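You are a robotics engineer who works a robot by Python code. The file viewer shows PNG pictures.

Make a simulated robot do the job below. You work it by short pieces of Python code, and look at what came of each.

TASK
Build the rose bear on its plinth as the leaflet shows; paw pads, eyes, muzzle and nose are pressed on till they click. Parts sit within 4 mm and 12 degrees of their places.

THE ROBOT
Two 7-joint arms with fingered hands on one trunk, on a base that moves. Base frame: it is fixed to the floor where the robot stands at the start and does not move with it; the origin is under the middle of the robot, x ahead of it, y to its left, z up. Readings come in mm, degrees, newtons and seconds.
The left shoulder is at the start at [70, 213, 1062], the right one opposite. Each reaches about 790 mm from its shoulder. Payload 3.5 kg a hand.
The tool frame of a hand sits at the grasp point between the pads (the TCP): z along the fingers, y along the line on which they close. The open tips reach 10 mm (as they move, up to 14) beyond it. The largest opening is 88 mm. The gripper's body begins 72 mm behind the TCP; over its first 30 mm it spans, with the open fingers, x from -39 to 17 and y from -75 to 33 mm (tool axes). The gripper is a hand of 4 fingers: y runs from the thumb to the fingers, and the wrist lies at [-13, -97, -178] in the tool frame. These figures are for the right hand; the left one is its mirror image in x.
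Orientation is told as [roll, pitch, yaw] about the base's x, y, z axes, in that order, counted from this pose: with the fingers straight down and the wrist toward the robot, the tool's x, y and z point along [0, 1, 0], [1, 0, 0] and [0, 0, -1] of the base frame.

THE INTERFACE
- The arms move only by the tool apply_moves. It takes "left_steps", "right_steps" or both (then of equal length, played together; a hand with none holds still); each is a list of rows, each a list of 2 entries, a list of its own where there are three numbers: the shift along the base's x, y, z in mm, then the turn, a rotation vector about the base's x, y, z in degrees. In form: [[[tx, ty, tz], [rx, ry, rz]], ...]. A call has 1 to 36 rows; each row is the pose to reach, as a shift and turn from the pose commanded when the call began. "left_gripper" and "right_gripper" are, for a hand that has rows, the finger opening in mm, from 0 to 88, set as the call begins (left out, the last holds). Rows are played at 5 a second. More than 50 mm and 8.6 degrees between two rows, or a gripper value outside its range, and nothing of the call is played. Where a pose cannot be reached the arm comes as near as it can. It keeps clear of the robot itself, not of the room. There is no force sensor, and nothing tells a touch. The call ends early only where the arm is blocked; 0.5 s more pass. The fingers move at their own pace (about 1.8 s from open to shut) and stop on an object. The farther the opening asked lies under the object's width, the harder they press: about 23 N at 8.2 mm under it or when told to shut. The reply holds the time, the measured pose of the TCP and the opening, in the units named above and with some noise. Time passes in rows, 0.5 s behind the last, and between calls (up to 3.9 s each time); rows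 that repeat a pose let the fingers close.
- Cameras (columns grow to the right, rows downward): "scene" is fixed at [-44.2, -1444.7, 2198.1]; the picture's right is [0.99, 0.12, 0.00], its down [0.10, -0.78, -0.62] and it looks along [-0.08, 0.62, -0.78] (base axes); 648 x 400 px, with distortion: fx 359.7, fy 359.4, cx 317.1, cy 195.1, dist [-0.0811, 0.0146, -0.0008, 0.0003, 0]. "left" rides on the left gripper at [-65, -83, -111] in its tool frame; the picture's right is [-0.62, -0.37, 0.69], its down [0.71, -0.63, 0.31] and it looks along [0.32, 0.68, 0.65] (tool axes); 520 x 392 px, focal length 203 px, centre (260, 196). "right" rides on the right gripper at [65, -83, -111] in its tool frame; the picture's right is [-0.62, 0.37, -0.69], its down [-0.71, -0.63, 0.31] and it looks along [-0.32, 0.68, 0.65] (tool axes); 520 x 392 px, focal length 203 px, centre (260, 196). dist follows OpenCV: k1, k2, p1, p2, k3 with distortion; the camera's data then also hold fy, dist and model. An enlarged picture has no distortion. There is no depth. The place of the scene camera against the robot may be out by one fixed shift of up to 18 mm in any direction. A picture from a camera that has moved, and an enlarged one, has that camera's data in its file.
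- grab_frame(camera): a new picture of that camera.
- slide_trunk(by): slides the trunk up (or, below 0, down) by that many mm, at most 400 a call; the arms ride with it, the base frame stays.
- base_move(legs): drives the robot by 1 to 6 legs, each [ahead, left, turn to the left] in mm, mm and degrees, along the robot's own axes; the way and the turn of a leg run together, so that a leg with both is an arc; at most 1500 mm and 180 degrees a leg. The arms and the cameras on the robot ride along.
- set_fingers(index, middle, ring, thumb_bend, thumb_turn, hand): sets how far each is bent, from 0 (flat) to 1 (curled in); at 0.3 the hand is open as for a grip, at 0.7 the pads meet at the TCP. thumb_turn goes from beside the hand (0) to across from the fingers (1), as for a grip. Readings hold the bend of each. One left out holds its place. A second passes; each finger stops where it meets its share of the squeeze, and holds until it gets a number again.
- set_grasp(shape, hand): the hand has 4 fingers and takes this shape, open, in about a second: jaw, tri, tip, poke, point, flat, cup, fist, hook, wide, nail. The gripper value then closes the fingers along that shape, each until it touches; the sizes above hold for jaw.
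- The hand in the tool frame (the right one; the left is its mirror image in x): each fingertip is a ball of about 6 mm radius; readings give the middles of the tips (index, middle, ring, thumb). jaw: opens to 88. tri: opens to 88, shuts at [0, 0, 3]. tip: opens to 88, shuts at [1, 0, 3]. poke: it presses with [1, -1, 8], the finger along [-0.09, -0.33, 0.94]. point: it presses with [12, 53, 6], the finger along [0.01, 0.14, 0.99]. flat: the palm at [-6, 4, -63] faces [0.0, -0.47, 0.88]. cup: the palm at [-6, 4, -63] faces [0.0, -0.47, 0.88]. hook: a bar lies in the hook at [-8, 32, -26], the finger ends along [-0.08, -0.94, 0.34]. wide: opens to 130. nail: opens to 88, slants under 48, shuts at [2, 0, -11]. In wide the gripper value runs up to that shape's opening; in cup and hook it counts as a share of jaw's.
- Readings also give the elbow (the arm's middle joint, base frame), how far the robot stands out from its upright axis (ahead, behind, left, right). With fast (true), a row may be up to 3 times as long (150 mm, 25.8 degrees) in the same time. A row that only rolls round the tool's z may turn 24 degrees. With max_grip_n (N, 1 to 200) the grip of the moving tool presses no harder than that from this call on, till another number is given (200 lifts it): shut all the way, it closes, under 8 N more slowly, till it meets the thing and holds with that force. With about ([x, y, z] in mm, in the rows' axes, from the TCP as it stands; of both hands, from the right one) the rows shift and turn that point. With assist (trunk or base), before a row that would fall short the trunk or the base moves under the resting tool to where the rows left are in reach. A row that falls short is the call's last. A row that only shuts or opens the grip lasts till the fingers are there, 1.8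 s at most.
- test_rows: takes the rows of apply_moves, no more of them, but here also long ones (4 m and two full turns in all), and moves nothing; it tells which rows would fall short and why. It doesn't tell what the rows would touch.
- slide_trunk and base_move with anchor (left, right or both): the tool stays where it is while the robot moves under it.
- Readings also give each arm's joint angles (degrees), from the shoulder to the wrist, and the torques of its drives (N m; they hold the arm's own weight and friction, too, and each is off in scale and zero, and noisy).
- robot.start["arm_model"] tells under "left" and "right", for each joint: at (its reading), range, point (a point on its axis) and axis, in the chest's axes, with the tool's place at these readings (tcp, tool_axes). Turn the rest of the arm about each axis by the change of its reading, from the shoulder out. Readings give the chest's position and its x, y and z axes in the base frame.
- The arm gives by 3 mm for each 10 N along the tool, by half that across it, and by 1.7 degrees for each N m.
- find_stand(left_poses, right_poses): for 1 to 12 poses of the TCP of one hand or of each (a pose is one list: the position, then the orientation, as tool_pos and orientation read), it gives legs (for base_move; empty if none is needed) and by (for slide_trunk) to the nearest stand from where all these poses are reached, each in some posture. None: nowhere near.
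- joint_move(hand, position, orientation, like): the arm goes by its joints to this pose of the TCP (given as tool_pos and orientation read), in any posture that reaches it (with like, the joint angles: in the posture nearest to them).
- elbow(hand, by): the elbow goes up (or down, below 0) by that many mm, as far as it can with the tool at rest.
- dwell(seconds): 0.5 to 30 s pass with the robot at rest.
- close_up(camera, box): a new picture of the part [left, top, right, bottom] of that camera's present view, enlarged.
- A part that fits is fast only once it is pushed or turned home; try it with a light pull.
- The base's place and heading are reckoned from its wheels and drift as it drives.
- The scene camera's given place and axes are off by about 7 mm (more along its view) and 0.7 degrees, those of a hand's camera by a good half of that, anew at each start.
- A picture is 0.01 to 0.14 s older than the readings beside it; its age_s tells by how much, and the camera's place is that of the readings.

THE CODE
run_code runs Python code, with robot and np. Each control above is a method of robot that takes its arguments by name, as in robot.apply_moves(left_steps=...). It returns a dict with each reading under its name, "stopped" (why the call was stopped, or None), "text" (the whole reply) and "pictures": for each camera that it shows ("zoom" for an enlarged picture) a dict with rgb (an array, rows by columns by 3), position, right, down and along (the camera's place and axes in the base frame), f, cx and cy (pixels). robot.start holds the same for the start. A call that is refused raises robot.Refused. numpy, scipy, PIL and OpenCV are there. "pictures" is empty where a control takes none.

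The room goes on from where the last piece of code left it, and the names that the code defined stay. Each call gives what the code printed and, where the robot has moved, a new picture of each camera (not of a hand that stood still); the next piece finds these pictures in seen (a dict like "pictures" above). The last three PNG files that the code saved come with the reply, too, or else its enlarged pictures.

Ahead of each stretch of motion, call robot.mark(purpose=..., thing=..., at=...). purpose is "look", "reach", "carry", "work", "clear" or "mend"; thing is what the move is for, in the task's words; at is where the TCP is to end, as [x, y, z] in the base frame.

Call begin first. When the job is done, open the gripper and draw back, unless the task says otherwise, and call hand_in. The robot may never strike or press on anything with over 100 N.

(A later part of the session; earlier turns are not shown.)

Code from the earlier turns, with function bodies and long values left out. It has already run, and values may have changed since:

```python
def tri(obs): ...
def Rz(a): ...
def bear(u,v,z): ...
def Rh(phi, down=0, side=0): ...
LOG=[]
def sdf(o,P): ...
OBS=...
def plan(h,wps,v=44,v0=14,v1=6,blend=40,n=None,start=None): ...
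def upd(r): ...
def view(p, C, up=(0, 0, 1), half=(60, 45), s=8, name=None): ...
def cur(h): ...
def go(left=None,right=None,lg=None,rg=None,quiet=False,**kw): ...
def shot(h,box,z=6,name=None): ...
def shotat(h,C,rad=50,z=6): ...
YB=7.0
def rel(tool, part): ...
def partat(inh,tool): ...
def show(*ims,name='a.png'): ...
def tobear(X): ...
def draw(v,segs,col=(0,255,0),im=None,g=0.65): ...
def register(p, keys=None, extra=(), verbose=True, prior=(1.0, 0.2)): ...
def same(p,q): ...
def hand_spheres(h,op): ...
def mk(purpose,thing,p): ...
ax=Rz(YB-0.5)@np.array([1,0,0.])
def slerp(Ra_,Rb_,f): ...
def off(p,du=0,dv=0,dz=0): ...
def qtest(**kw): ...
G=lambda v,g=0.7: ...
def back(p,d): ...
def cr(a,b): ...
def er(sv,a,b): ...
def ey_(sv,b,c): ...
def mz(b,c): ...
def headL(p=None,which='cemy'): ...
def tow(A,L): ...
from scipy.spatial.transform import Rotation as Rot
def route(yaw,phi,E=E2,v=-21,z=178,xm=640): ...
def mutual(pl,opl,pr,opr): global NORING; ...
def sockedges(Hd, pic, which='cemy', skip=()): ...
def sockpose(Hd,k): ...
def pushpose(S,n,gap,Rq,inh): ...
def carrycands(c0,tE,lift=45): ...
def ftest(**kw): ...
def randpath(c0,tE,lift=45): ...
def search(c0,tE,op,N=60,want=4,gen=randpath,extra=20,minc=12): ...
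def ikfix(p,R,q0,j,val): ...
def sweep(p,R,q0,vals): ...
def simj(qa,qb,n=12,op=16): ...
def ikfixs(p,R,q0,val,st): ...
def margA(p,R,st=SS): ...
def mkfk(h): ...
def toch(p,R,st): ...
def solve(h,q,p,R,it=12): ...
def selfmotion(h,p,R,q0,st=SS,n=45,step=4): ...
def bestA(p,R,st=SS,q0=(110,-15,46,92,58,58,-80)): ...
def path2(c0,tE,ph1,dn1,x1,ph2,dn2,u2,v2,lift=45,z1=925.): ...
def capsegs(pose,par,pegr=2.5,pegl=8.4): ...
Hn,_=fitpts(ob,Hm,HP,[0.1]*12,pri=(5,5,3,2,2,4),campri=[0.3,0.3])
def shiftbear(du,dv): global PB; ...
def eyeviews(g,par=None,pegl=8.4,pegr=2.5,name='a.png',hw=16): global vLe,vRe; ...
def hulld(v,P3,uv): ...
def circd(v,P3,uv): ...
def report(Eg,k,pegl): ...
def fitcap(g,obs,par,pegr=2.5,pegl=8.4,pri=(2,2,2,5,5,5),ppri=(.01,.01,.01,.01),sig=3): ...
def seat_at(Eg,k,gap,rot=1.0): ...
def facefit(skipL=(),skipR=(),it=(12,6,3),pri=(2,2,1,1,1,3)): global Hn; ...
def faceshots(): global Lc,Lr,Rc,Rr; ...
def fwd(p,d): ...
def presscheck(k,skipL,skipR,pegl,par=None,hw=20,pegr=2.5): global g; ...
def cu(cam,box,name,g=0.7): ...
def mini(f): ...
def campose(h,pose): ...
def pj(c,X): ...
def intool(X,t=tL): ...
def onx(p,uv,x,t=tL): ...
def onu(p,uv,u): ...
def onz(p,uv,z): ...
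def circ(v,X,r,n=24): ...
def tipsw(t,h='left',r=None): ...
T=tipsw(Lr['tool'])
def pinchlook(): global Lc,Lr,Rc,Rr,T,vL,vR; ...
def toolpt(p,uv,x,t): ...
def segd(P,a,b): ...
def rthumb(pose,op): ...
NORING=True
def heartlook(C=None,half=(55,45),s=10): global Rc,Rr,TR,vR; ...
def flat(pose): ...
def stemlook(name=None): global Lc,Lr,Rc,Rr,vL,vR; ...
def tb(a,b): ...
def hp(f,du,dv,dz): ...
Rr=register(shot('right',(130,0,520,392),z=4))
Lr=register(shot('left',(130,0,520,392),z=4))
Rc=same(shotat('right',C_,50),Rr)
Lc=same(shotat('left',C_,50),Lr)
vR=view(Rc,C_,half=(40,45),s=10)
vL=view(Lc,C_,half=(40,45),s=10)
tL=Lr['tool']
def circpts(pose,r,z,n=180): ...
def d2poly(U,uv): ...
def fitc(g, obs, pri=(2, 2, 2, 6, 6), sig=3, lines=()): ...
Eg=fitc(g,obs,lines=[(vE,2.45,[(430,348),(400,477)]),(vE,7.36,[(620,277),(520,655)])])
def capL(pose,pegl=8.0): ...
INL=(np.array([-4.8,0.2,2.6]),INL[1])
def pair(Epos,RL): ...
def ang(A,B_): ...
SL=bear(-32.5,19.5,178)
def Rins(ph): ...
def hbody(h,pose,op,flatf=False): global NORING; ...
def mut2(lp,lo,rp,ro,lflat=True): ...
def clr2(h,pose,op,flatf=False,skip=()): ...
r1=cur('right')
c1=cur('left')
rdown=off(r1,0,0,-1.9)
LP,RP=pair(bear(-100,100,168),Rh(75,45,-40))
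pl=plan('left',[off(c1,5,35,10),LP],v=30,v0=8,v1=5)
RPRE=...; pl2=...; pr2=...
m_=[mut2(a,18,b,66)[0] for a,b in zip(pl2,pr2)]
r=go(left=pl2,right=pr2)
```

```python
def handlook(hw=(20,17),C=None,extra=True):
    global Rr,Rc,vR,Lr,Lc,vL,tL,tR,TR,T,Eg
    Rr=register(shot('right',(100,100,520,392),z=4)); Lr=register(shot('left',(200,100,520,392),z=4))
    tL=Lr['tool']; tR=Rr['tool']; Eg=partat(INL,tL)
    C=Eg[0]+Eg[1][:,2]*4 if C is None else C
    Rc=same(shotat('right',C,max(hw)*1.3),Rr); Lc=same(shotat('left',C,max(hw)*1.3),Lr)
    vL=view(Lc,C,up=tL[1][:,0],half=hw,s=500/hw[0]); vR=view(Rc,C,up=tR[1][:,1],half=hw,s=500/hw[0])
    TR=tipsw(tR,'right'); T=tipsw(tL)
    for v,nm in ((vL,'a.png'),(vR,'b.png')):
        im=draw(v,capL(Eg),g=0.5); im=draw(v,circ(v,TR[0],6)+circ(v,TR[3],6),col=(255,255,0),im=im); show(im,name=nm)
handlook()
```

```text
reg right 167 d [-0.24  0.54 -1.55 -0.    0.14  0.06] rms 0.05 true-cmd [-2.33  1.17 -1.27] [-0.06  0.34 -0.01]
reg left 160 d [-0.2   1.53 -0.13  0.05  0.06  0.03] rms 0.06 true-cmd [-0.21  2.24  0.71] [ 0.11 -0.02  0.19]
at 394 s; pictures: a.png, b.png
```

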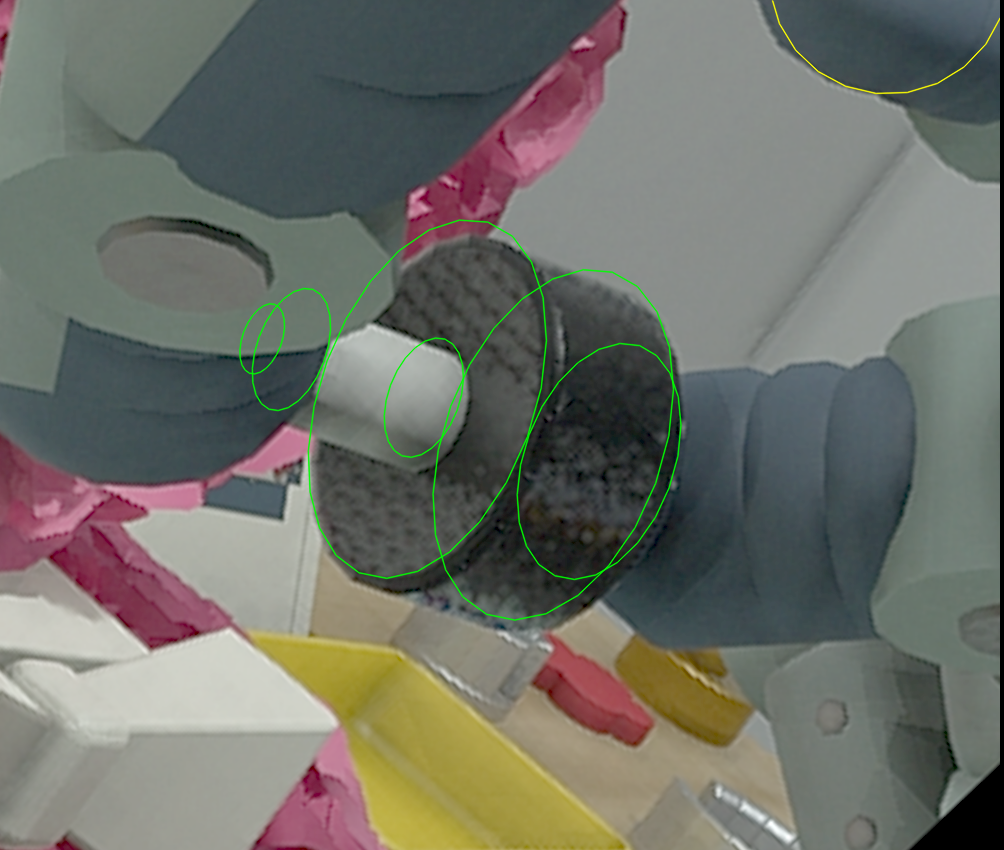

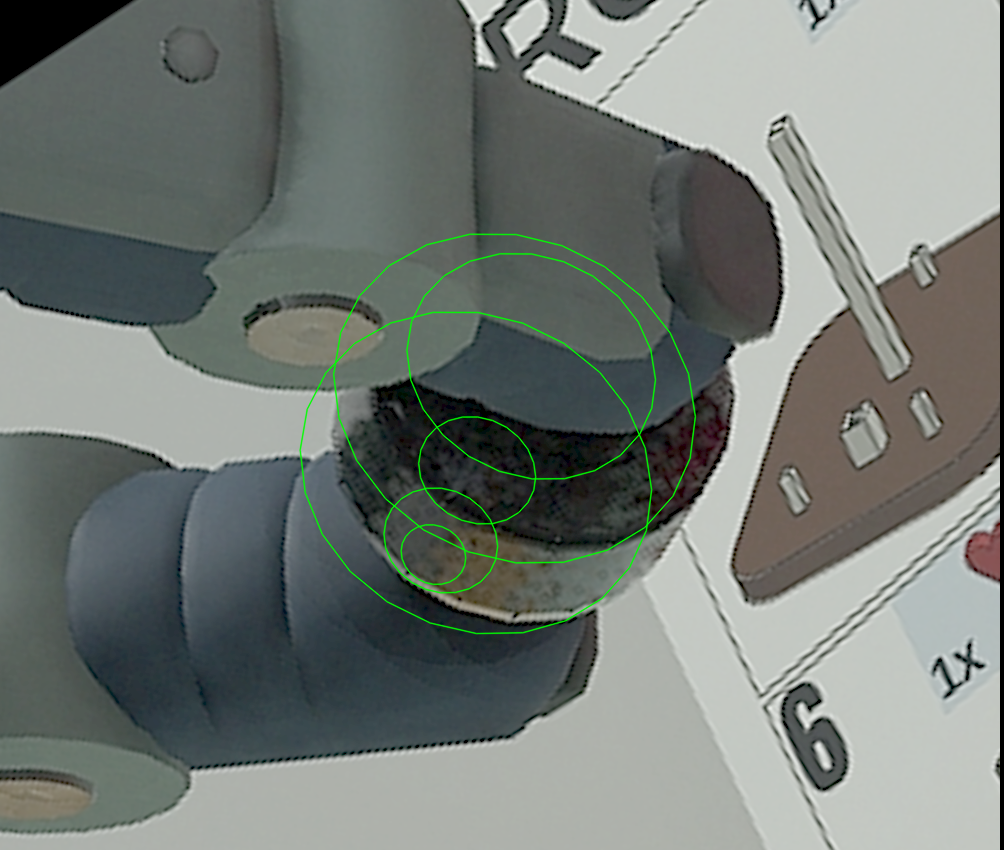

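```python
obs=[(vL,7.36,0.3,[(470,236),(520,252),(556,320),(552,410),(520,490),(470,558),(400,590),(340,565),(311,480)]),
     (vL,7.36,6.6,[(660,310),(682,400),(675,490),(635,565),(560,630)]),(vL,2.45,0,[(466,395),(450,440),(415,470),(455,352)]),
     (vR,7.36,0.3,[(340,470),(380,548),(450,600),(520,620),(590,607),(640,575)]),(vR,7.36,6.6,[(732,400),(715,470),(660,527),(590,542),(500,528),(430,490),(385,435)])]
Eg=fitc(Eg,obs,pri=(3,3,3,6,6))
INL=rel(tL,Eg); print(np.round(INL[0],2),np.round(INL[1][:,2],3))
print('eye in right tool',np.round(intool(Eg[0],tR),2),np.round(Eg[1][:,2]@tR[1],3))
show(draw(vL,capL(Eg),g=0.5),draw(vR,capL(Eg),g=0.5),name='a.png')
for l in LOG[::-1]:
    if l.get('left_shape')=='tip' or l.get('right_shape')=='tip': pass
print([ (l['right_opening'],l['right_fingertips'][0],l['right_fingertips'][3]) for l in LOG[-16:] if l.get('right_shape')=='tip'][::2])
```

```text
x [ 1.08  0.16  1.23 -0.53  0.56] sd [0.06 0.05 0.1  0.66 0.69] res [-0.   0.6  0.   0.2  1.1  0.5  0.4 -1.6 -2.9 -2.5 -1.5 -4.1 -3.3 -3.1  1.2  1.6 -0.2 -0.6 -0.5  0.1  0.4  1.2 -0.1 -0.9  0.6  0.1  0.4 -1.6 -1.6  0.1  0.9]
[-4.68  1.38  3.73] [-0.02  1.    0.06]
eye in right tool [ 2.52  3.03 39.56] [ 0.15 -0.02 -0.99]
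too large (850, 2008, 3) scaled by 0.9711155378486056
[(87.8, [0.4, 49.7, 1.5], [-0.3, -50.1, 0.9]), (61.9, [-0.1, 36.1, 3.4], [0.4, -37.3, 3.2]), (51.0, [0.1, 31.8, 2.9], [0.2, -32.9, 2.8]), (50.9, [-1.3, 30.1, 3.0], [0.2, -32.9, 2.8]), (67.1, [0.6, 39.1, 2.6], [0.3, -39.4, 2.5])]
at 394 s; pictures: a.png
```

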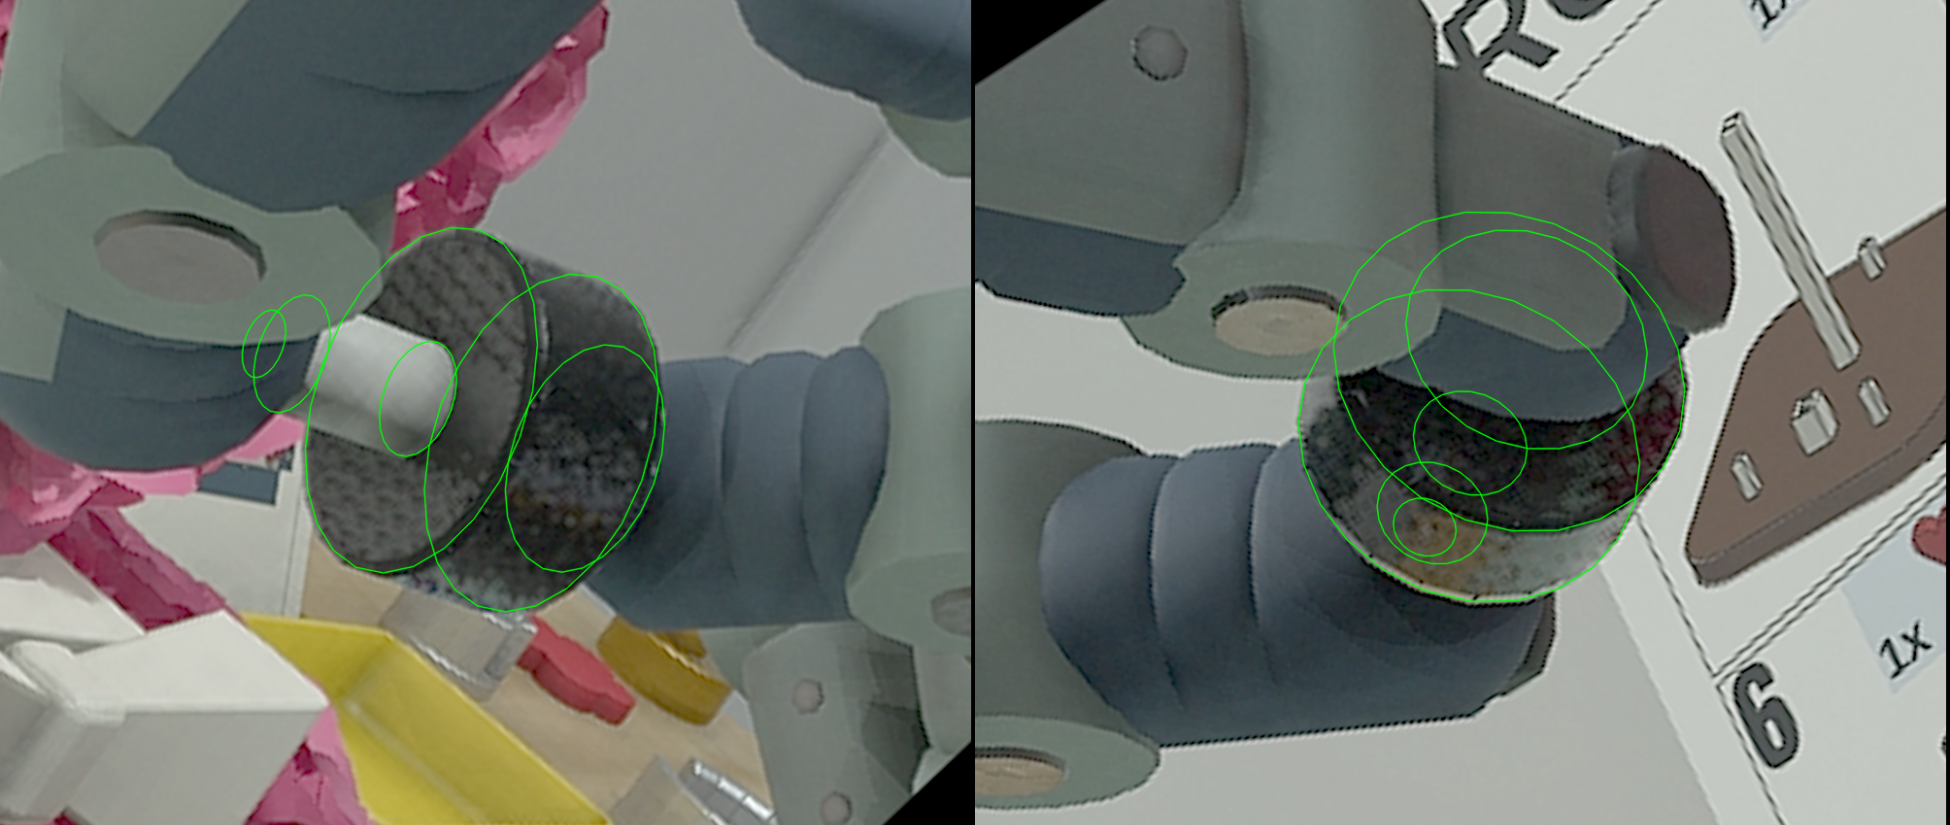

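```python
r1=cur('right')
PP=np.array([0.3,0,3.3])
d_=Eg[0]+Eg[1][:,2]*5.8-(tR[0]+tR[1]@PP); print(d_@tR[1])
dl=d_@tR[1]
def mv(f,fl): return (r1[0]+r1[1]@np.array([dl[0]*f,dl[1]*fl,dl[2]*f]),r1[1])
pr_=[mv(0.06,0.3),mv(0.2,0.7),mv(0.4,1),mv(0.62,1),mv(0.8,1),mv(0.93,1),mv(0.99,1),mv(1,1)]
print(qtest(right=pr_))
mk('mend','dropped eye, hand-over',pr_[-1][0])
r=go(right=pr_,rg=22,max_grip_n=8)
print(r['right_fingertips'],r['left_opening'])
handlook((26,22))
print('eye in right tool',np.round(intool(Eg[0],tR),2),np.round(Eg[1][:,2]@tR[1],3))
```

```text
[ 3.08  2.9  30.53]
(True, 'test: every row is in reach')
t 396.0 right [ 538.39 -603.59  964.  ] [87.3, -42.9, -14.2] err [-2.24 -0.17 -2.68] [-0.09  0.21 -0.14] open 21.8 q [55, 31, 86, 84, -38, -30, -57] chest 1139.4
[[-0.5, 16.1, 2.4], [-6.4, -3.4, -39.7], [-21.5, -6.0, -45.6], [-0.3, -17.6, 2.8]] 13.5
reg right 92 d [-0.51  1.05 -1.04 -0.02  0.13  0.1 ] rms 0.05 true-cmd [-2.18  0.84 -2.17] [-0.07  0.33  0.  ]
reg left 160 d [-0.19  1.54 -0.15  0.05  0.06  0.03] rms 0.06 true-cmd [-0.16  2.28  0.69] [ 0.11 -0.02  0.2 ]
eye in right tool [0.15 0.55 9.34] [ 0.15 -0.02 -0.99]
at 396 s; pictures: scene, right, a.png, b.png
```

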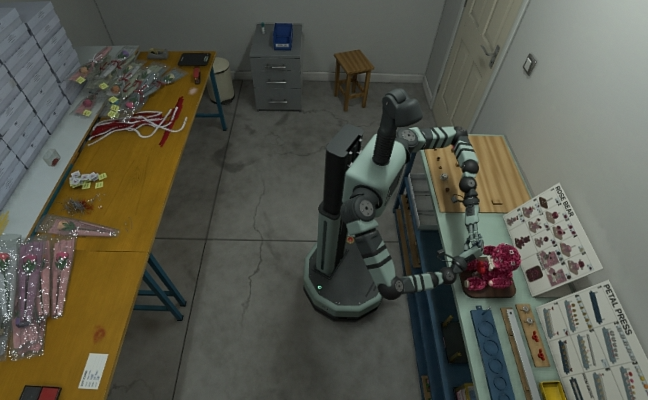

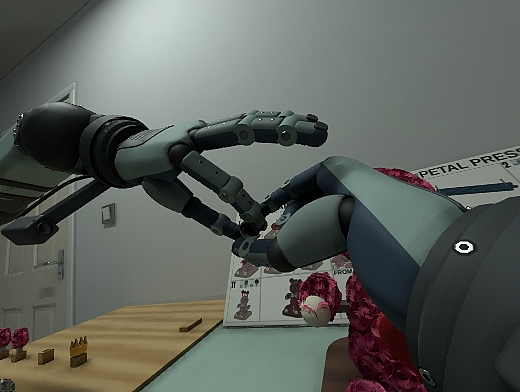

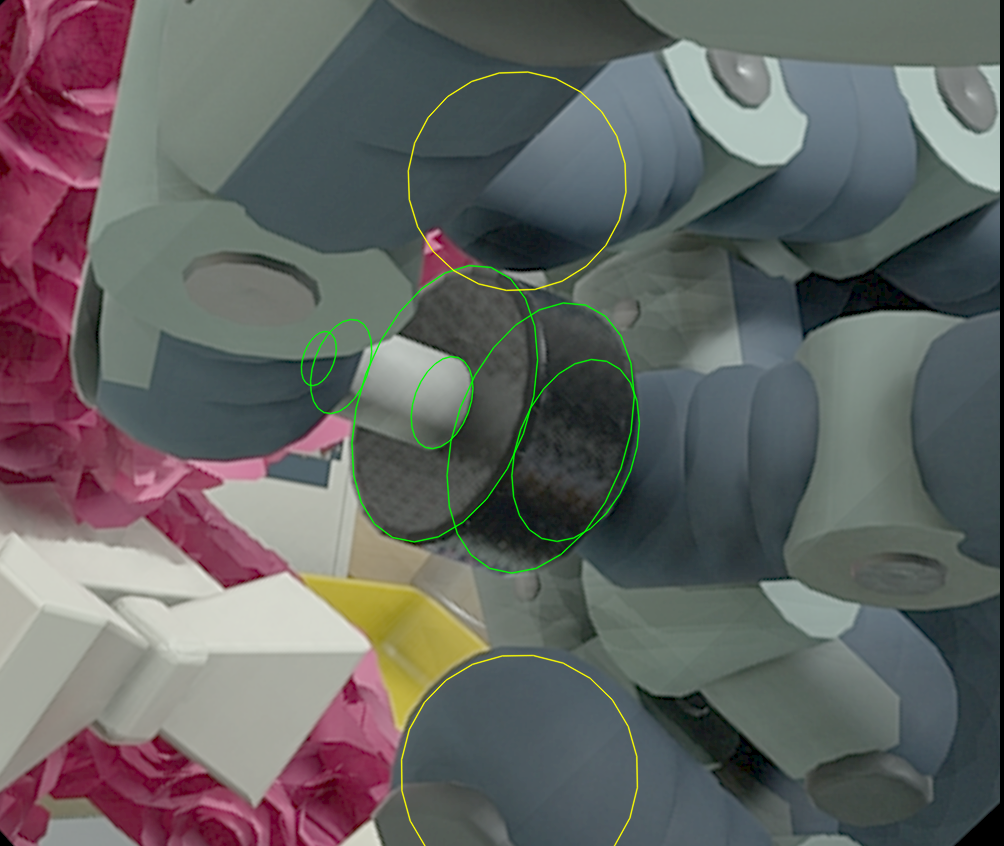

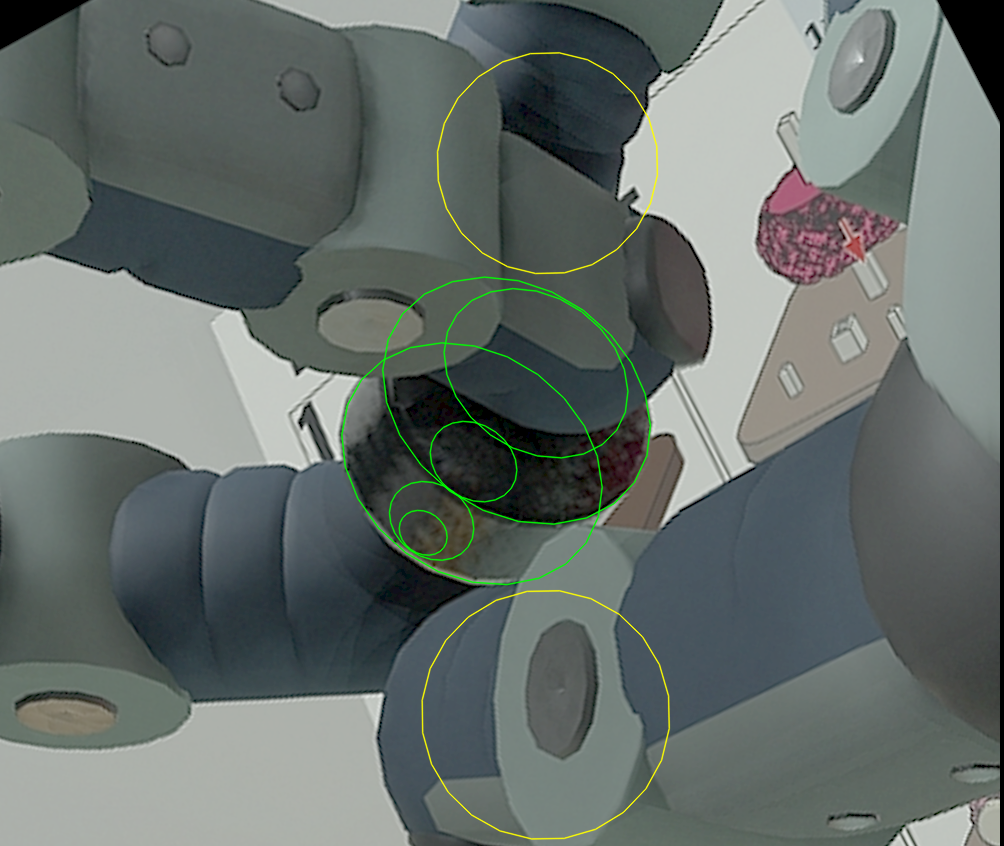

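```python
r1=cur('right')
g_=(r1[0]+r1[1]@np.array([0.1,0.4,-0.7]),r1[1])
mk('mend','dropped eye, hand-over',g_[0])
r=go(right=[g_],rg=0,max_grip_n=8)
print(r['right_fingertips'],r['left_opening'],r['left_fingertips'])
if r['right_opening']>15.5:
    r=go(right=[g_]); print(r['right_fingertips'])
handlook((26,22))
print('eye in right tool',np.round(intool(Eg[0],tR),2),np.round(Eg[1][:,2]@tR[1],3))
```

```text
t 397.3 right [ 538.59 -603.49  964.  ] [87.3, -42.9, -14.2] err [-2.07  0.66 -3.04] [-0.09  0.21 -0.14] open 11.0 q [55, 31, 86, 84, -38, -30, -56] chest 1139.4
[[-0.4, 12.6, 2.9], [-7.5, -3.4, -42.4], [-21.0, -5.9, -49.9], [-0.4, -10.3, 2.0]] 13.0 [[-5.2, 16.3, 4.3], [8.6, 87.0, -14.4], [26.6, 80.5, -18.6], [-5.1, -12.1, 2.7]]
reg right 104 d [-0.43  1.23 -1.24 -0.03  0.14  0.09] rms 0.05 true-cmd [-1.97  1.64 -2.66] [-0.08  0.35  0.  ]
reg left 149 d [-0.19  1.46 -0.1   0.03  0.06  0.03] rms 0.06 true-cmd [-0.2   2.13  0.88] [ 0.07 -0.02  0.2 ]
eye in right tool [0.52 0.61 9.03] [ 0.15 -0.02 -0.99]
at 397 s; pictures: scene, right, a.png, b.png
```

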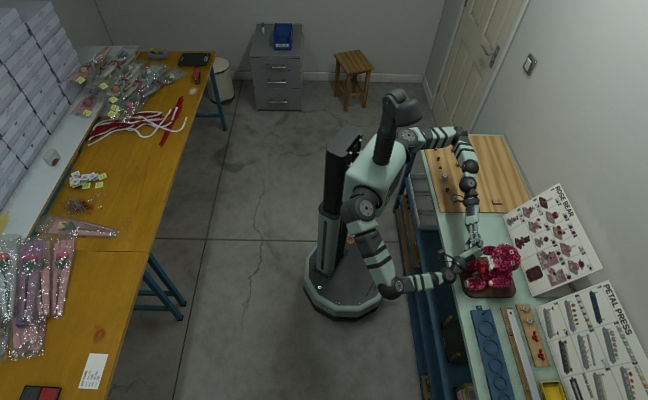

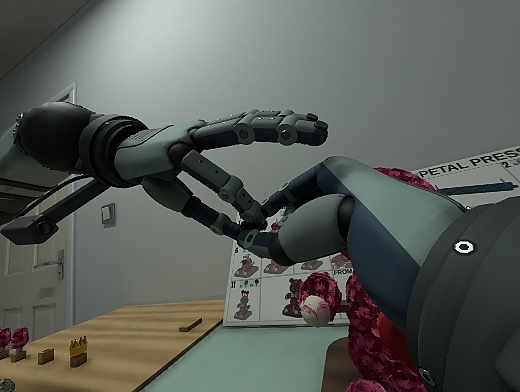

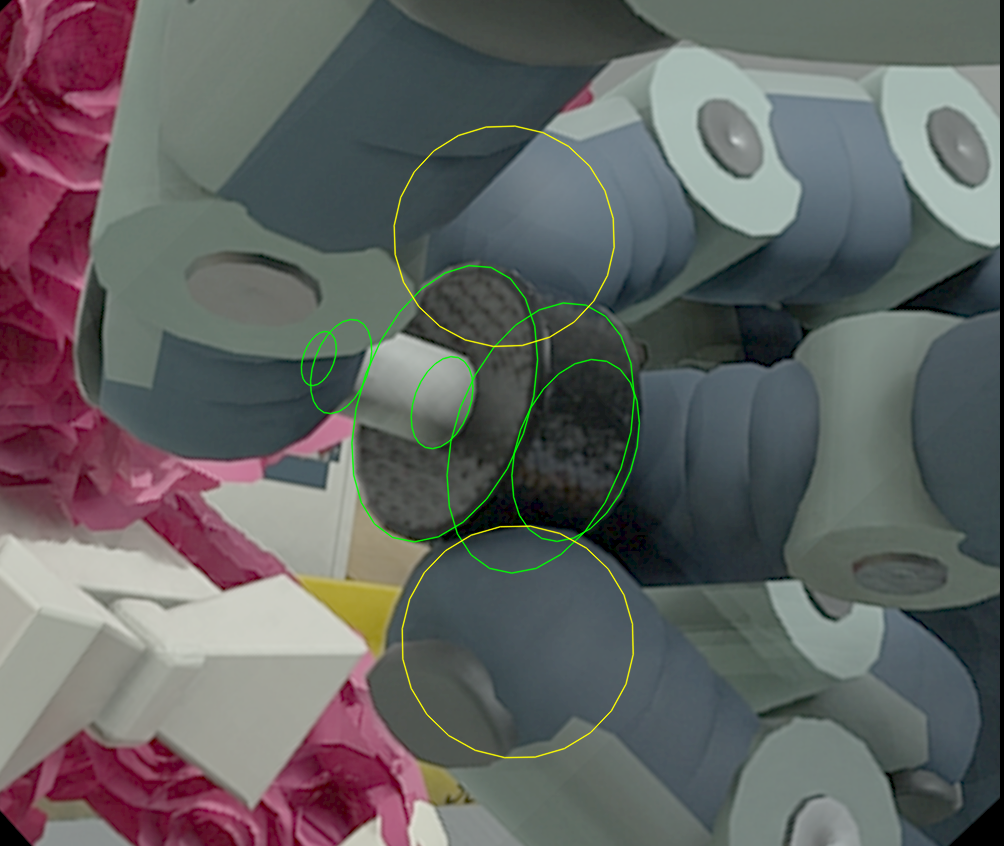

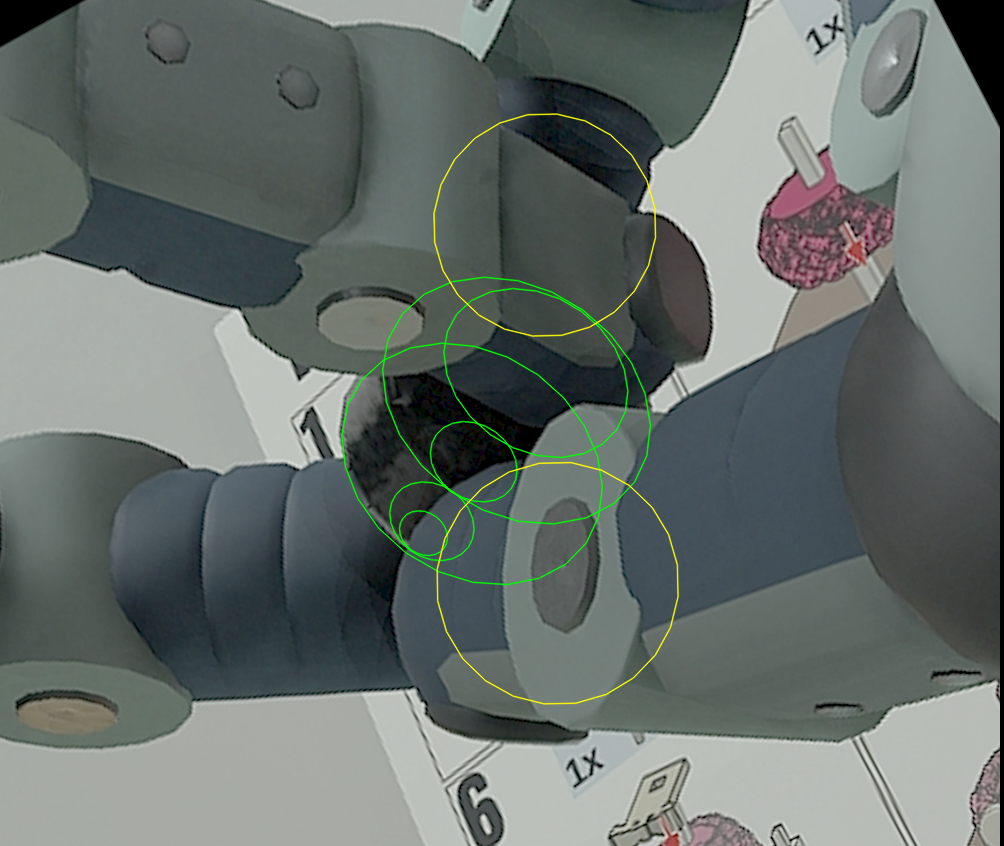

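```python
X,res=tri([(vL,(502,644)),(vR,(513,590))]); print('thumb centre in eye frame',np.round((X-Eg[0])@Eg[1],2),res,'tool',np.round(intool(X,tR),2))
X,res=tri([(vL,(368,675)),(vR,(425,703))]); print('nail tip',np.round((X-Eg[0])@Eg[1],2),res)
```

```text
thumb centre in eye frame [  0.51 -11.16   5.29] [0.6 0.6] tool [  0.69 -10.66   3.96]
nail tip [ -0.57 -14.32  -3.58] [1.5 1.5]
at 397 s; pictures: none, as the robot has not moved
```

```python
c1=cur('left')
mk('clear','dropped eye, hand-over',back(c1,50)[0])
r=upd(robot.set_fingers(index=0.55,thumb_bend=0.54,hand='left'))
print(r['left_fingertips'],r['left_bend'],r['right_opening'])
handlook((26,22))
```

```text
[[-4.0, 21.5, 3.8], [8.6, 87.0, -14.4], [26.6, 80.5, -18.6], [-2.7, -27.5, 2.7]] [0.55, 0.02, 0.02, 0.39, 0.99] 10.0
reg right 107 d [-0.44  1.22 -1.28 -0.02  0.12  0.09] rms 0.05 true-cmd [-1.97  1.32 -2.62] [-0.06  0.33 -0.01]
reg left 161 d [-0.93  0.94 -0.36  0.12  0.03  0.12] rms 0.07 true-cmd [-0.97  0.99  0.11] [0.12 0.01 0.17]
at 399 s; pictures: scene, left, a.png, b.png
```

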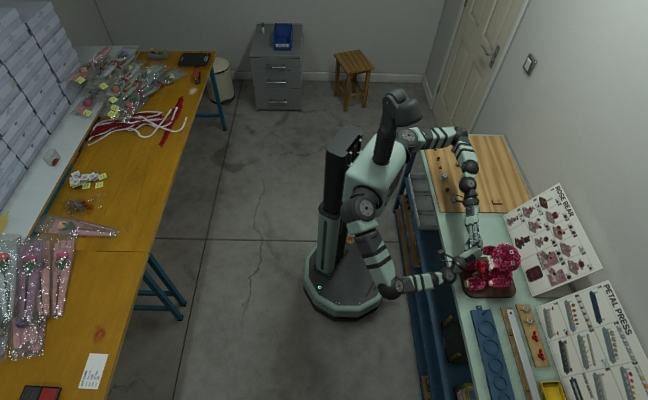

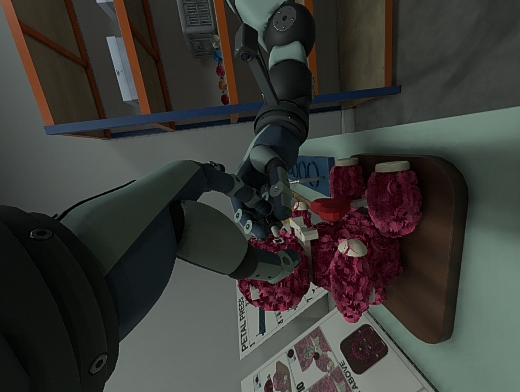

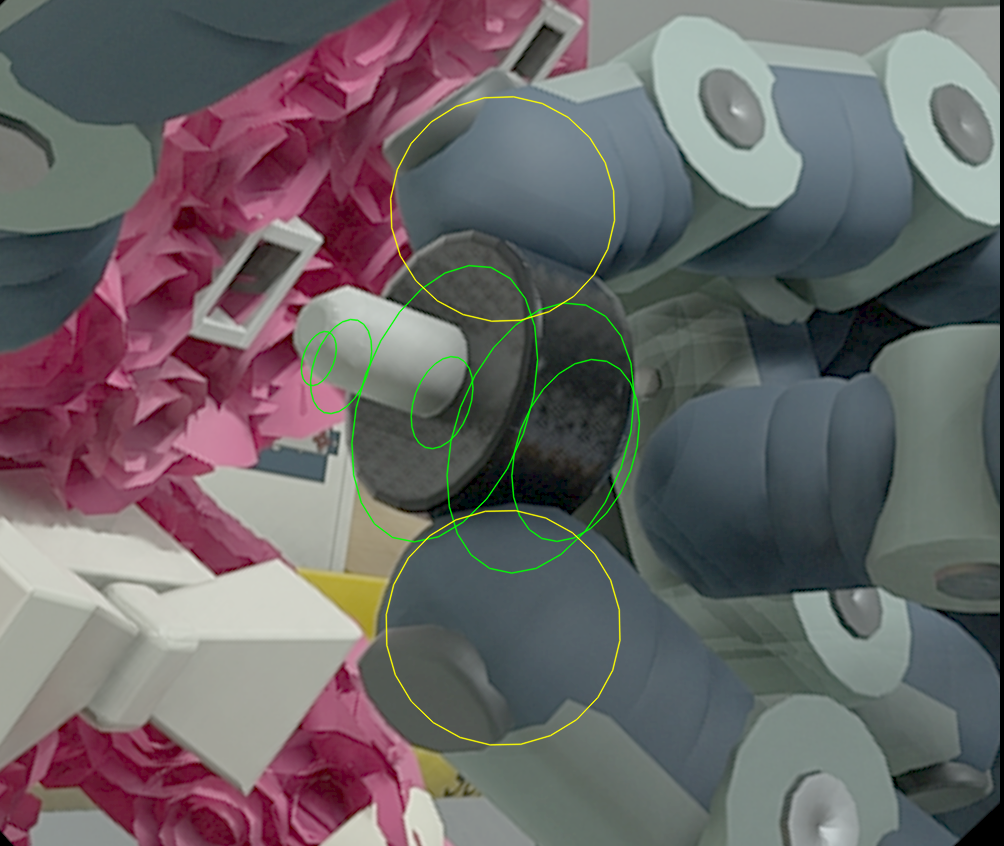

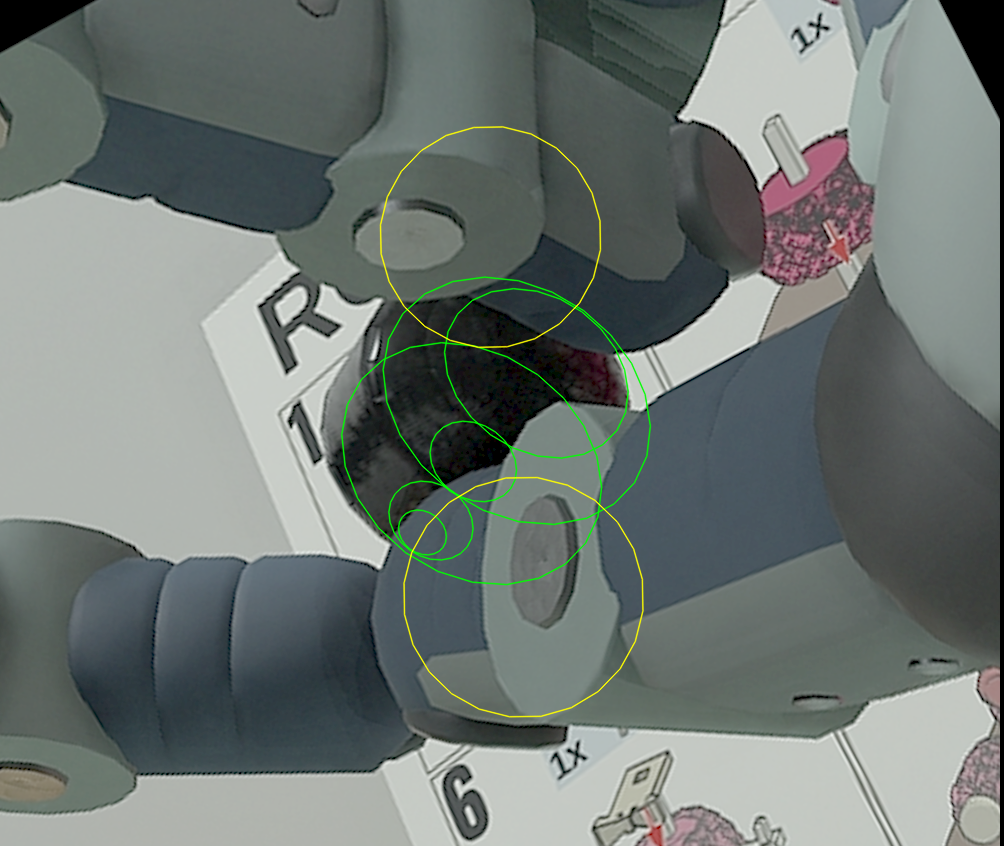

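```python
obs=[(vL,7.36,0.3,[(470,231),(520,250),(541,320),(530,390),(490,465),(430,508),(385,500),(352,440),(420,248)]),
     (vL,7.36,6.6,[(615,295),(633,380),(618,450),(585,500)]),(vL,2.45,0,[(467,355),(455,400),(428,418)]),
     (vR,7.36,0.3,[(323,440),(345,500),(385,540),(335,375)]),(vR,7.36,6.6,[(628,390),(618,355)])]
Eg=fitc(Eg,obs,pri=(3,3,3,6,6),lines=[(vL,2.45,[(350,286),(340,381)])])
INR=rel(tR,Eg); print('in right',np.round(INR[0],2),np.round(INR[1][:,2],3))
show(draw(vL,capL(Eg),g=0.5),name='a.png')
def alignR(R0,a_tool,n):
    # smallest turn of R0 that sends tool vector a_tool to n
    a=R0@a_tool; w=np.cross(a,n); s=np.linalg.norm(w); th=np.arctan2(s,a@n)
    return Rot.from_rotvec(w/max(s,1e-9)*th).as_matrix()@R0
Ri=alignR(Rins(-38),INR[1][:,2],-ax)
PREI=(SL-ax*19-Ri@INR[0],Ri)
c1=cur('left'); r1=cur('right')
LOB=(bear(-98,128,212),c1[1])
pl=plan('left',[back(c1,42),LOB],v=20,v0=6,v1=5)
p3=plan('right',[(bear(-92,60,172),slerp(r1[1],Ri,0.55)),PREI],v=35,v0=6,v1=5)
pr2=[r1]*3+p3; pl2=pl+[pl[-1]]*(len(pr2)-len(pl))
print(len(pl),len(pr2),qtest(left=pl2,right=pr2))
print([mut2(a,34,b,12)[0] for a,b in zip(pl2,pr2)]); print([clr2('right',b,12) for b in pr2[::2]])
cL=campose('left',LOB); print(tobear(cL['position']),pj(cL,SL),tobear(campose('right',PREI)['position']))
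```

```text
x [-0.93  1.25 -0.99 -0.45  0.66] sd [0.08 0.08 0.1  1.04 0.9 ] res [-0.7 -0.8 -0.1  0.2  0.3  0.1  0.3 -0.4 -2.6 -0.3 -0.5 -1.5 -0.9  1.2 -0.3 -0.9  0.1  1.6  1.8 -0.7  1.4  2.2 -0.6 -1.3]
in right [1.03 0.91 9.16] [ 0.14 -0.01 -0.99]
6 22 (True, 'test: every row is in reach')
[6.6, 13.8, 24.8, 26.0, 24.6, 26.0, 27.7, 29.5, 31.0, 27.6, 24.7, 22.2, 20.7, 20.2, 20.7, 21.7, 23.4, 25.8, 29.0, 31.8, 33.2, 33.9]
[(26.1, 'pad2'), (26.1, 'pad2'), (27.3, 'pad2'), (31.4, 'pad2'), (35.8, 'pad2'), (40.0, 'pad2'), (43.3, 'pad2'), (38.7, 'head'), (24.1, 'head'), (11.1, 'head'), (5.1, 'head')]
[-163.05  265.28  230.9 ] [283. 242. 273.] [-180.48    5.91   84.46]
at 399 s; pictures: scene, a.png
```

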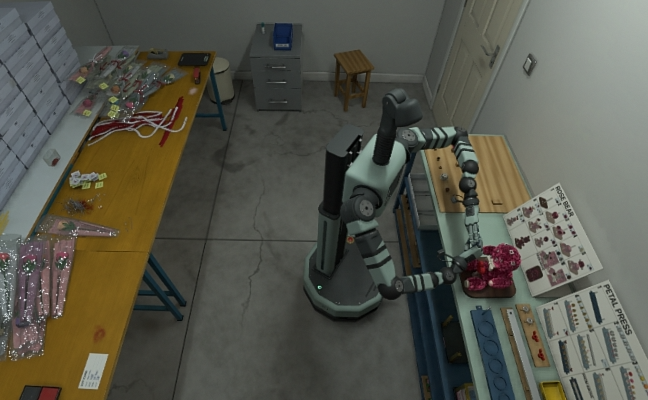

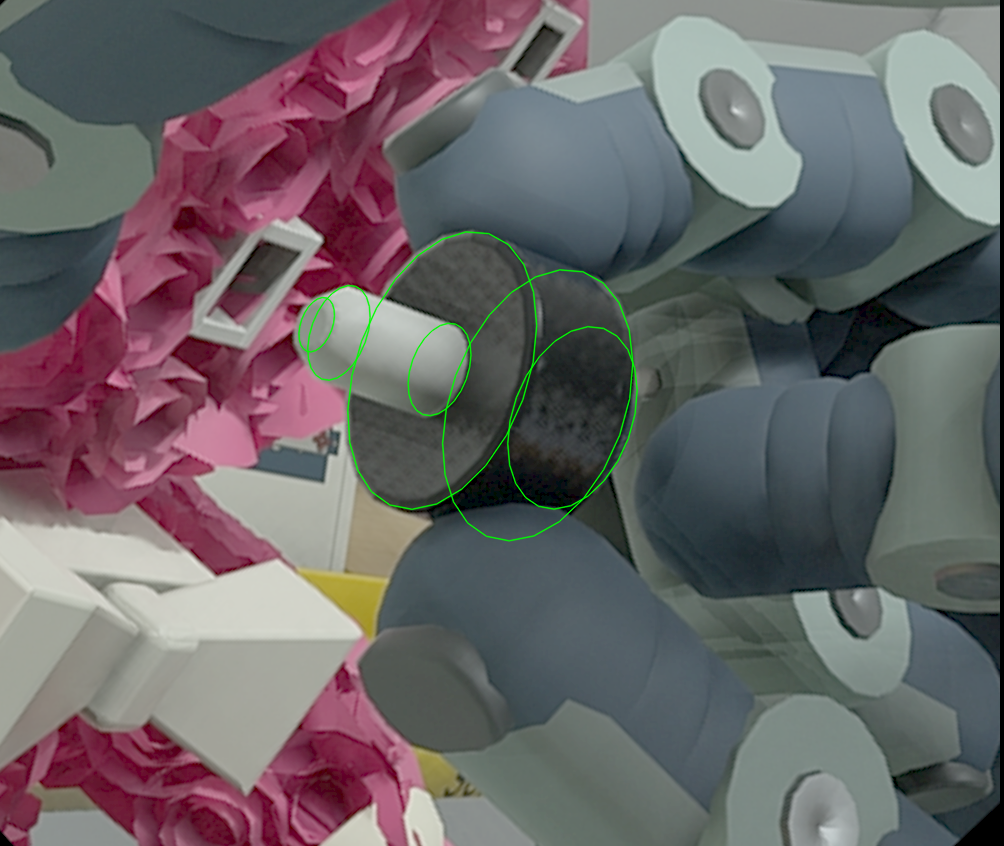

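```python
Ri=alignR(Rins(4),INR[1][:,2],-ax)
PREI=(SL-ax*17-Ri@INR[0],Ri)
LOB=(bear(-92,125,222),c1[1])
pl=plan('left',[back(c1,42),LOB],v=20,v0=6,v1=5)
p3=plan('right',[(bear(-90,55,172),slerp(r1[1],Ri,0.6)),PREI],v=35,v0=6,v1=5)
pr2=[r1]*3+p3; pl2=pl+[pl[-1]]*(len(pr2)-len(pl))
ok=qtest(left=pl2,right=pr2); print(len(pl),len(pr2),ok)
m_=[mut2(a,34,b,12)[0] for a,b in zip(pl2,pr2)]; print(m_); print([clr2('right',b,12) for b in pr2[::2]])
cL=campose('left',LOB); print(tobear(cL['position']),pj(cL,SL),tobear(campose('right',PREI)['position']))
assert ok[0] and min(m_)>5
mk('carry','eye',PREI[0])
r=go(left=pl2,right=pr2)
print(r['right_opening'],r['left_fingertips'])
```

```text
6 18 (True, 'test: every row is in reach')
[6.8, 15.4, 25.1, 26.7, 28.8, 32.3, 34.9, 37.7, 40.9, 43.6, 43.1, 43.2, 43.9, 45.1, 46.8, 48.3, 49.1, 49.5]
[(26.1, 'pad2'), (26.1, 'pad2'), (28.1, 'pad2'), (34.3, 'pad2'), (40.0, 'pad2'), (42.7, 'pad1'), (35.6, 'head'), (15.1, 'head'), (5.0, 'head')]
[-157.05  262.28  240.9 ] [290. 237. 270.] [-178.48   71.99   99.39]
t 403.4 left [ 546.13 -569.95 1020.6 ] [44.1, -10.5, -114.1] err [-0.64 -1.18  2.12] [ 0.   -0.1   0.13] open 34.9 q [81, 60, 110, 128, 42, 13, -129] chest 1139.4
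t 403.4 right [ 587.8  -671.86  974.4 ] [87.6, -85.6, -74.6] err [-2.38  1.05  0.86] [0.3  0.01 0.  ] open 10.5 q [48, 22, 87, 80, -68, -10, -120] chest 1139.4
10.5 [[-4.0, 21.5, 3.8], [8.6, 87.0, -14.4], [26.6, 80.5, -18.6], [-3.7, -27.7, 3.0]]
at 403 s; pictures: scene, right, left
```

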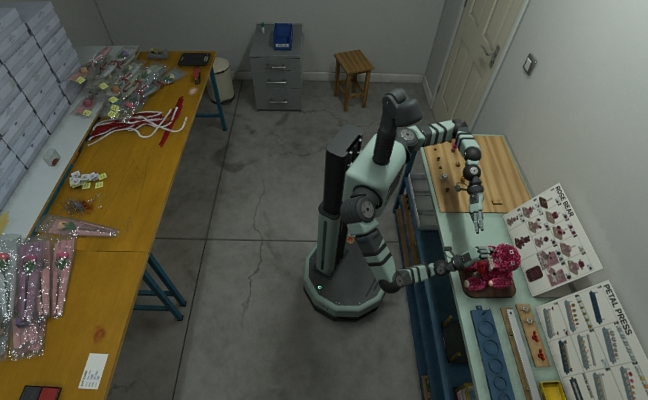

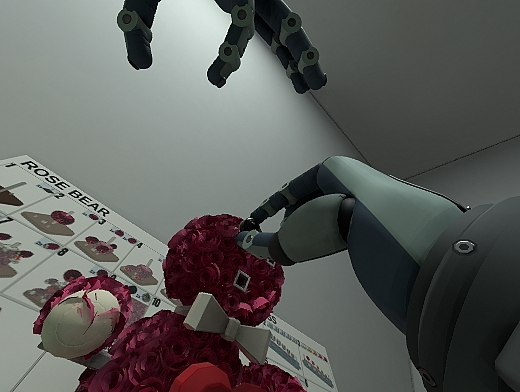

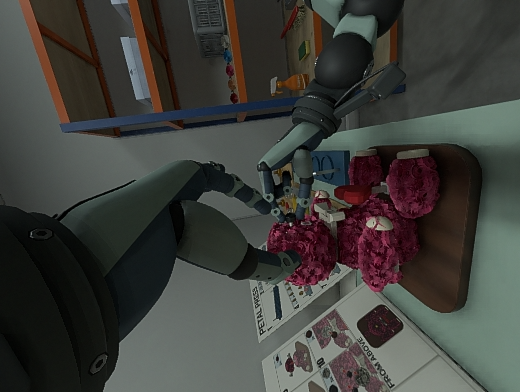

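```python
def eyelook(hw=(24,20),C=None,big=False):
    global Rr,Rc,vR,Lr,Lc,vL,tL,tR,Eg
    Rr=register(shot('right',(0,140,400,392),z=4)); Lr=register(shot('left',(200,100,520,392),z=4))
    tL=Lr['tool']; tR=Rr['tool']; Eg=partat(INR,tR)
    C=Eg[0]+ax*6 if C is None else C
    Rc=same(shotat('right',C,max(hw)*1.3),Rr); Lc=same(shotat('left',C,max(hw)*1.3),Lr)
    vL=view(Lc,C,half=hw,s=500/hw[0]); vR=view(Rc,C,half=hw,s=500/hw[0])
    for v,nm in ((vL,'a.png'),(vR,'b.png')):
        im=draw(v,capL(Eg),g=0.5); im=draw(v,tow(Hn,headL(which='ym')),col=(255,255,0),im=im); show(im,name=nm)
eyelook((32,30),bear(-38,8,165))
print(tobear(Eg[0]),np.round(Rz(YB).T@Eg[1][:,2],3))
```

```text
reg right 164 d [-1.87  0.7  -1.51 -0.03  0.09  0.07] rms 0.06 true-cmd [-3.6   1.63 -1.06] [0.31 0.05 0.15]
reg left 241 d [-0.22  1.58 -0.82  0.09  0.06  0.07] rms 0.06 true-cmd [-0.94  1.43  0.13] [ 0.09 -0.02  0.2 ]
[-52.94  21.48 176.95] [-1. -0.  0.]
at 403 s; pictures: a.png, b.png
```

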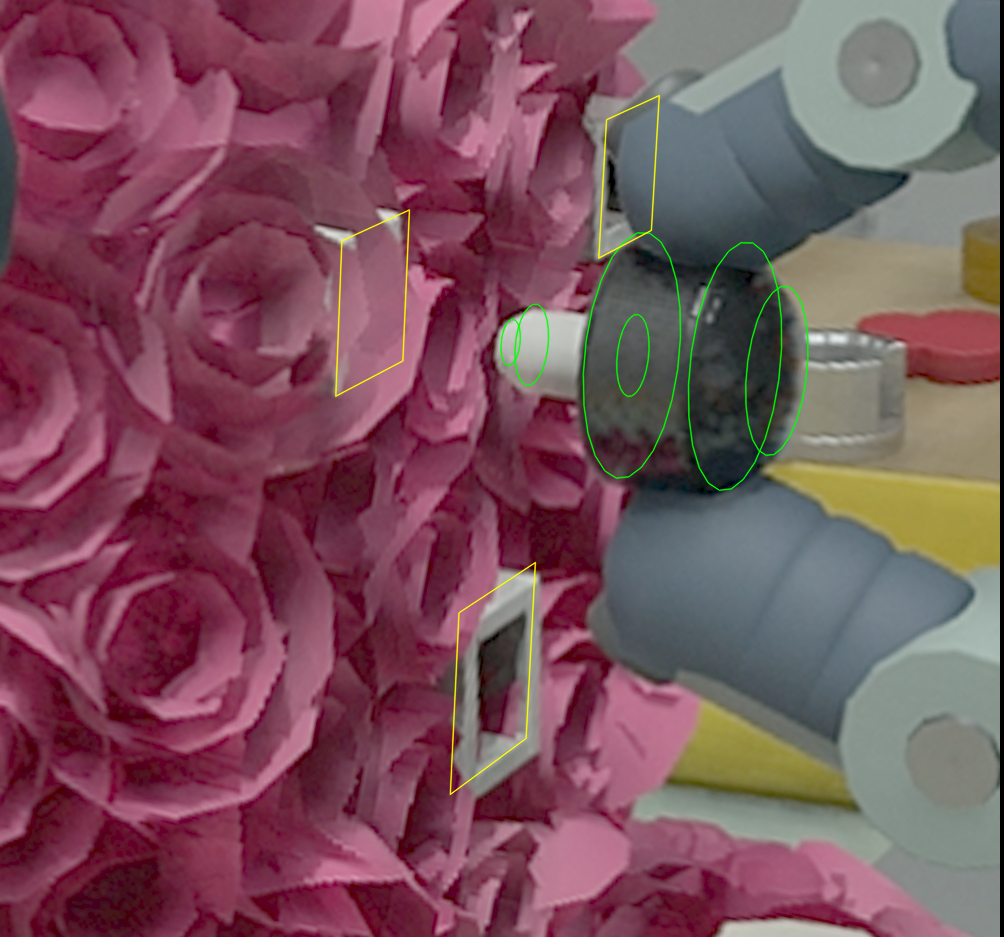

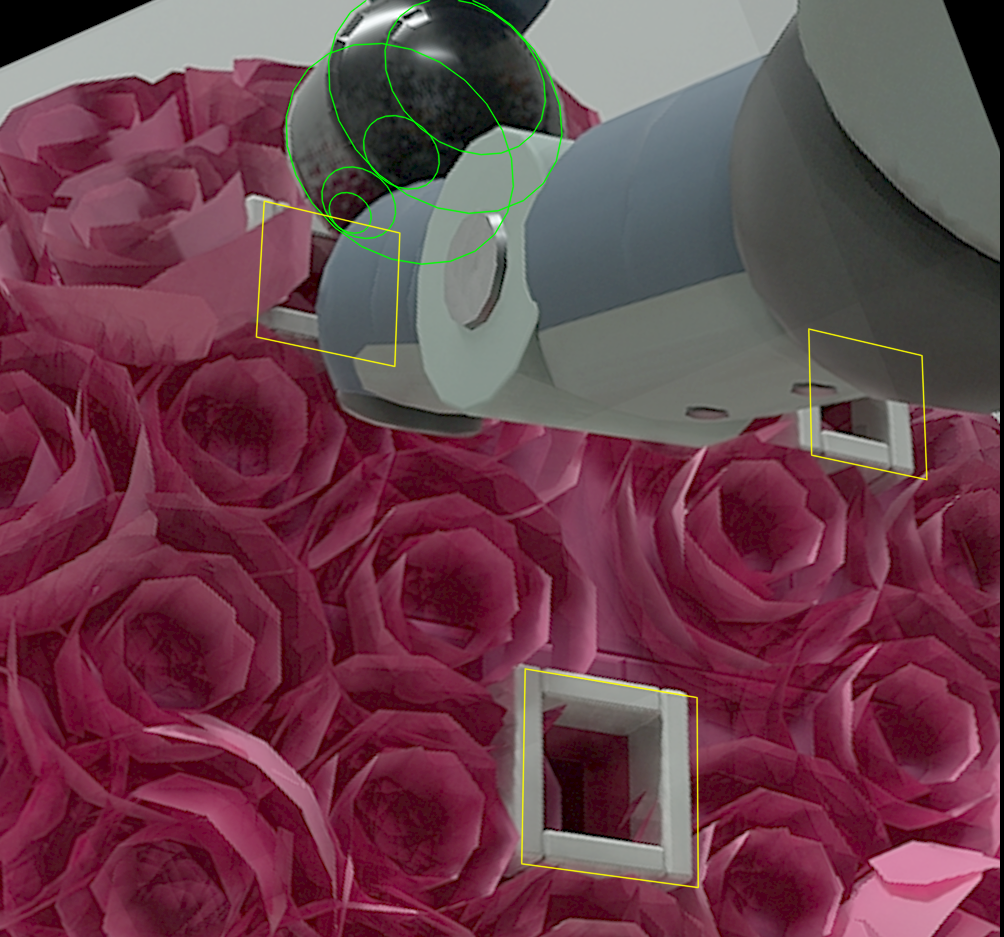

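```python
print(sockpose(Hn,'yL'))
SLs={k:sockpose(Hn,k)[0] for k in ('yL','yR','m')}
VV={}
ims=[];ims2=[]
for k in ('yL','m','yR'):
    a=view(same(shotat('left',SLs[k],14),Lr),SLs[k],half=(11,11),s=28); b=view(same(shotat('right',SLs[k],14),Rr),SLs[k],half=(11,11),s=28)
    VV['L'+k]=a; VV['R'+k]=b; ims.append(G(a,0.6)); ims2.append(G(b,0.6))
show(*ims,name='a.png'); show(*ims2,name='b.png')
Ct=Hn[0]+Hn[1]@np.array([0,20,83]); VV['Lt']=view(same(shotat('left',Ct,40),Lr),Ct,half=(32,20),s=16); show(G(VV['Lt'],0.6),name='c.png')
mini(cr); mini(ey_); mini(mz); mini(er); mini(sockpose)
```

```text
(array([ 614.12, -669.33,  974.29]), array([-0.99, -0.11, -0.05]))
cr : a b <<lambda>> RETU

ey_ : b c sv <<lambda>> RETU

mz : b c <<lambda>> RETU

er : a b sv <<lambda>> RETU

sockpose : HP =p, p 5 BINA p 6 BINA p 7 BINA p 5 BINA p 6 BINA p 7 BINA p 9 BINA 0 p 10 BINA ('yR', 'yL', 'm') k BINA =c Hd 0 BINA Hd 1 BINA np array|self c CALL BINA@ BINA+ Hd 1 BINA None None 0 BINA RETU
at 403 s; pictures: a.png, b.png, c.png
```

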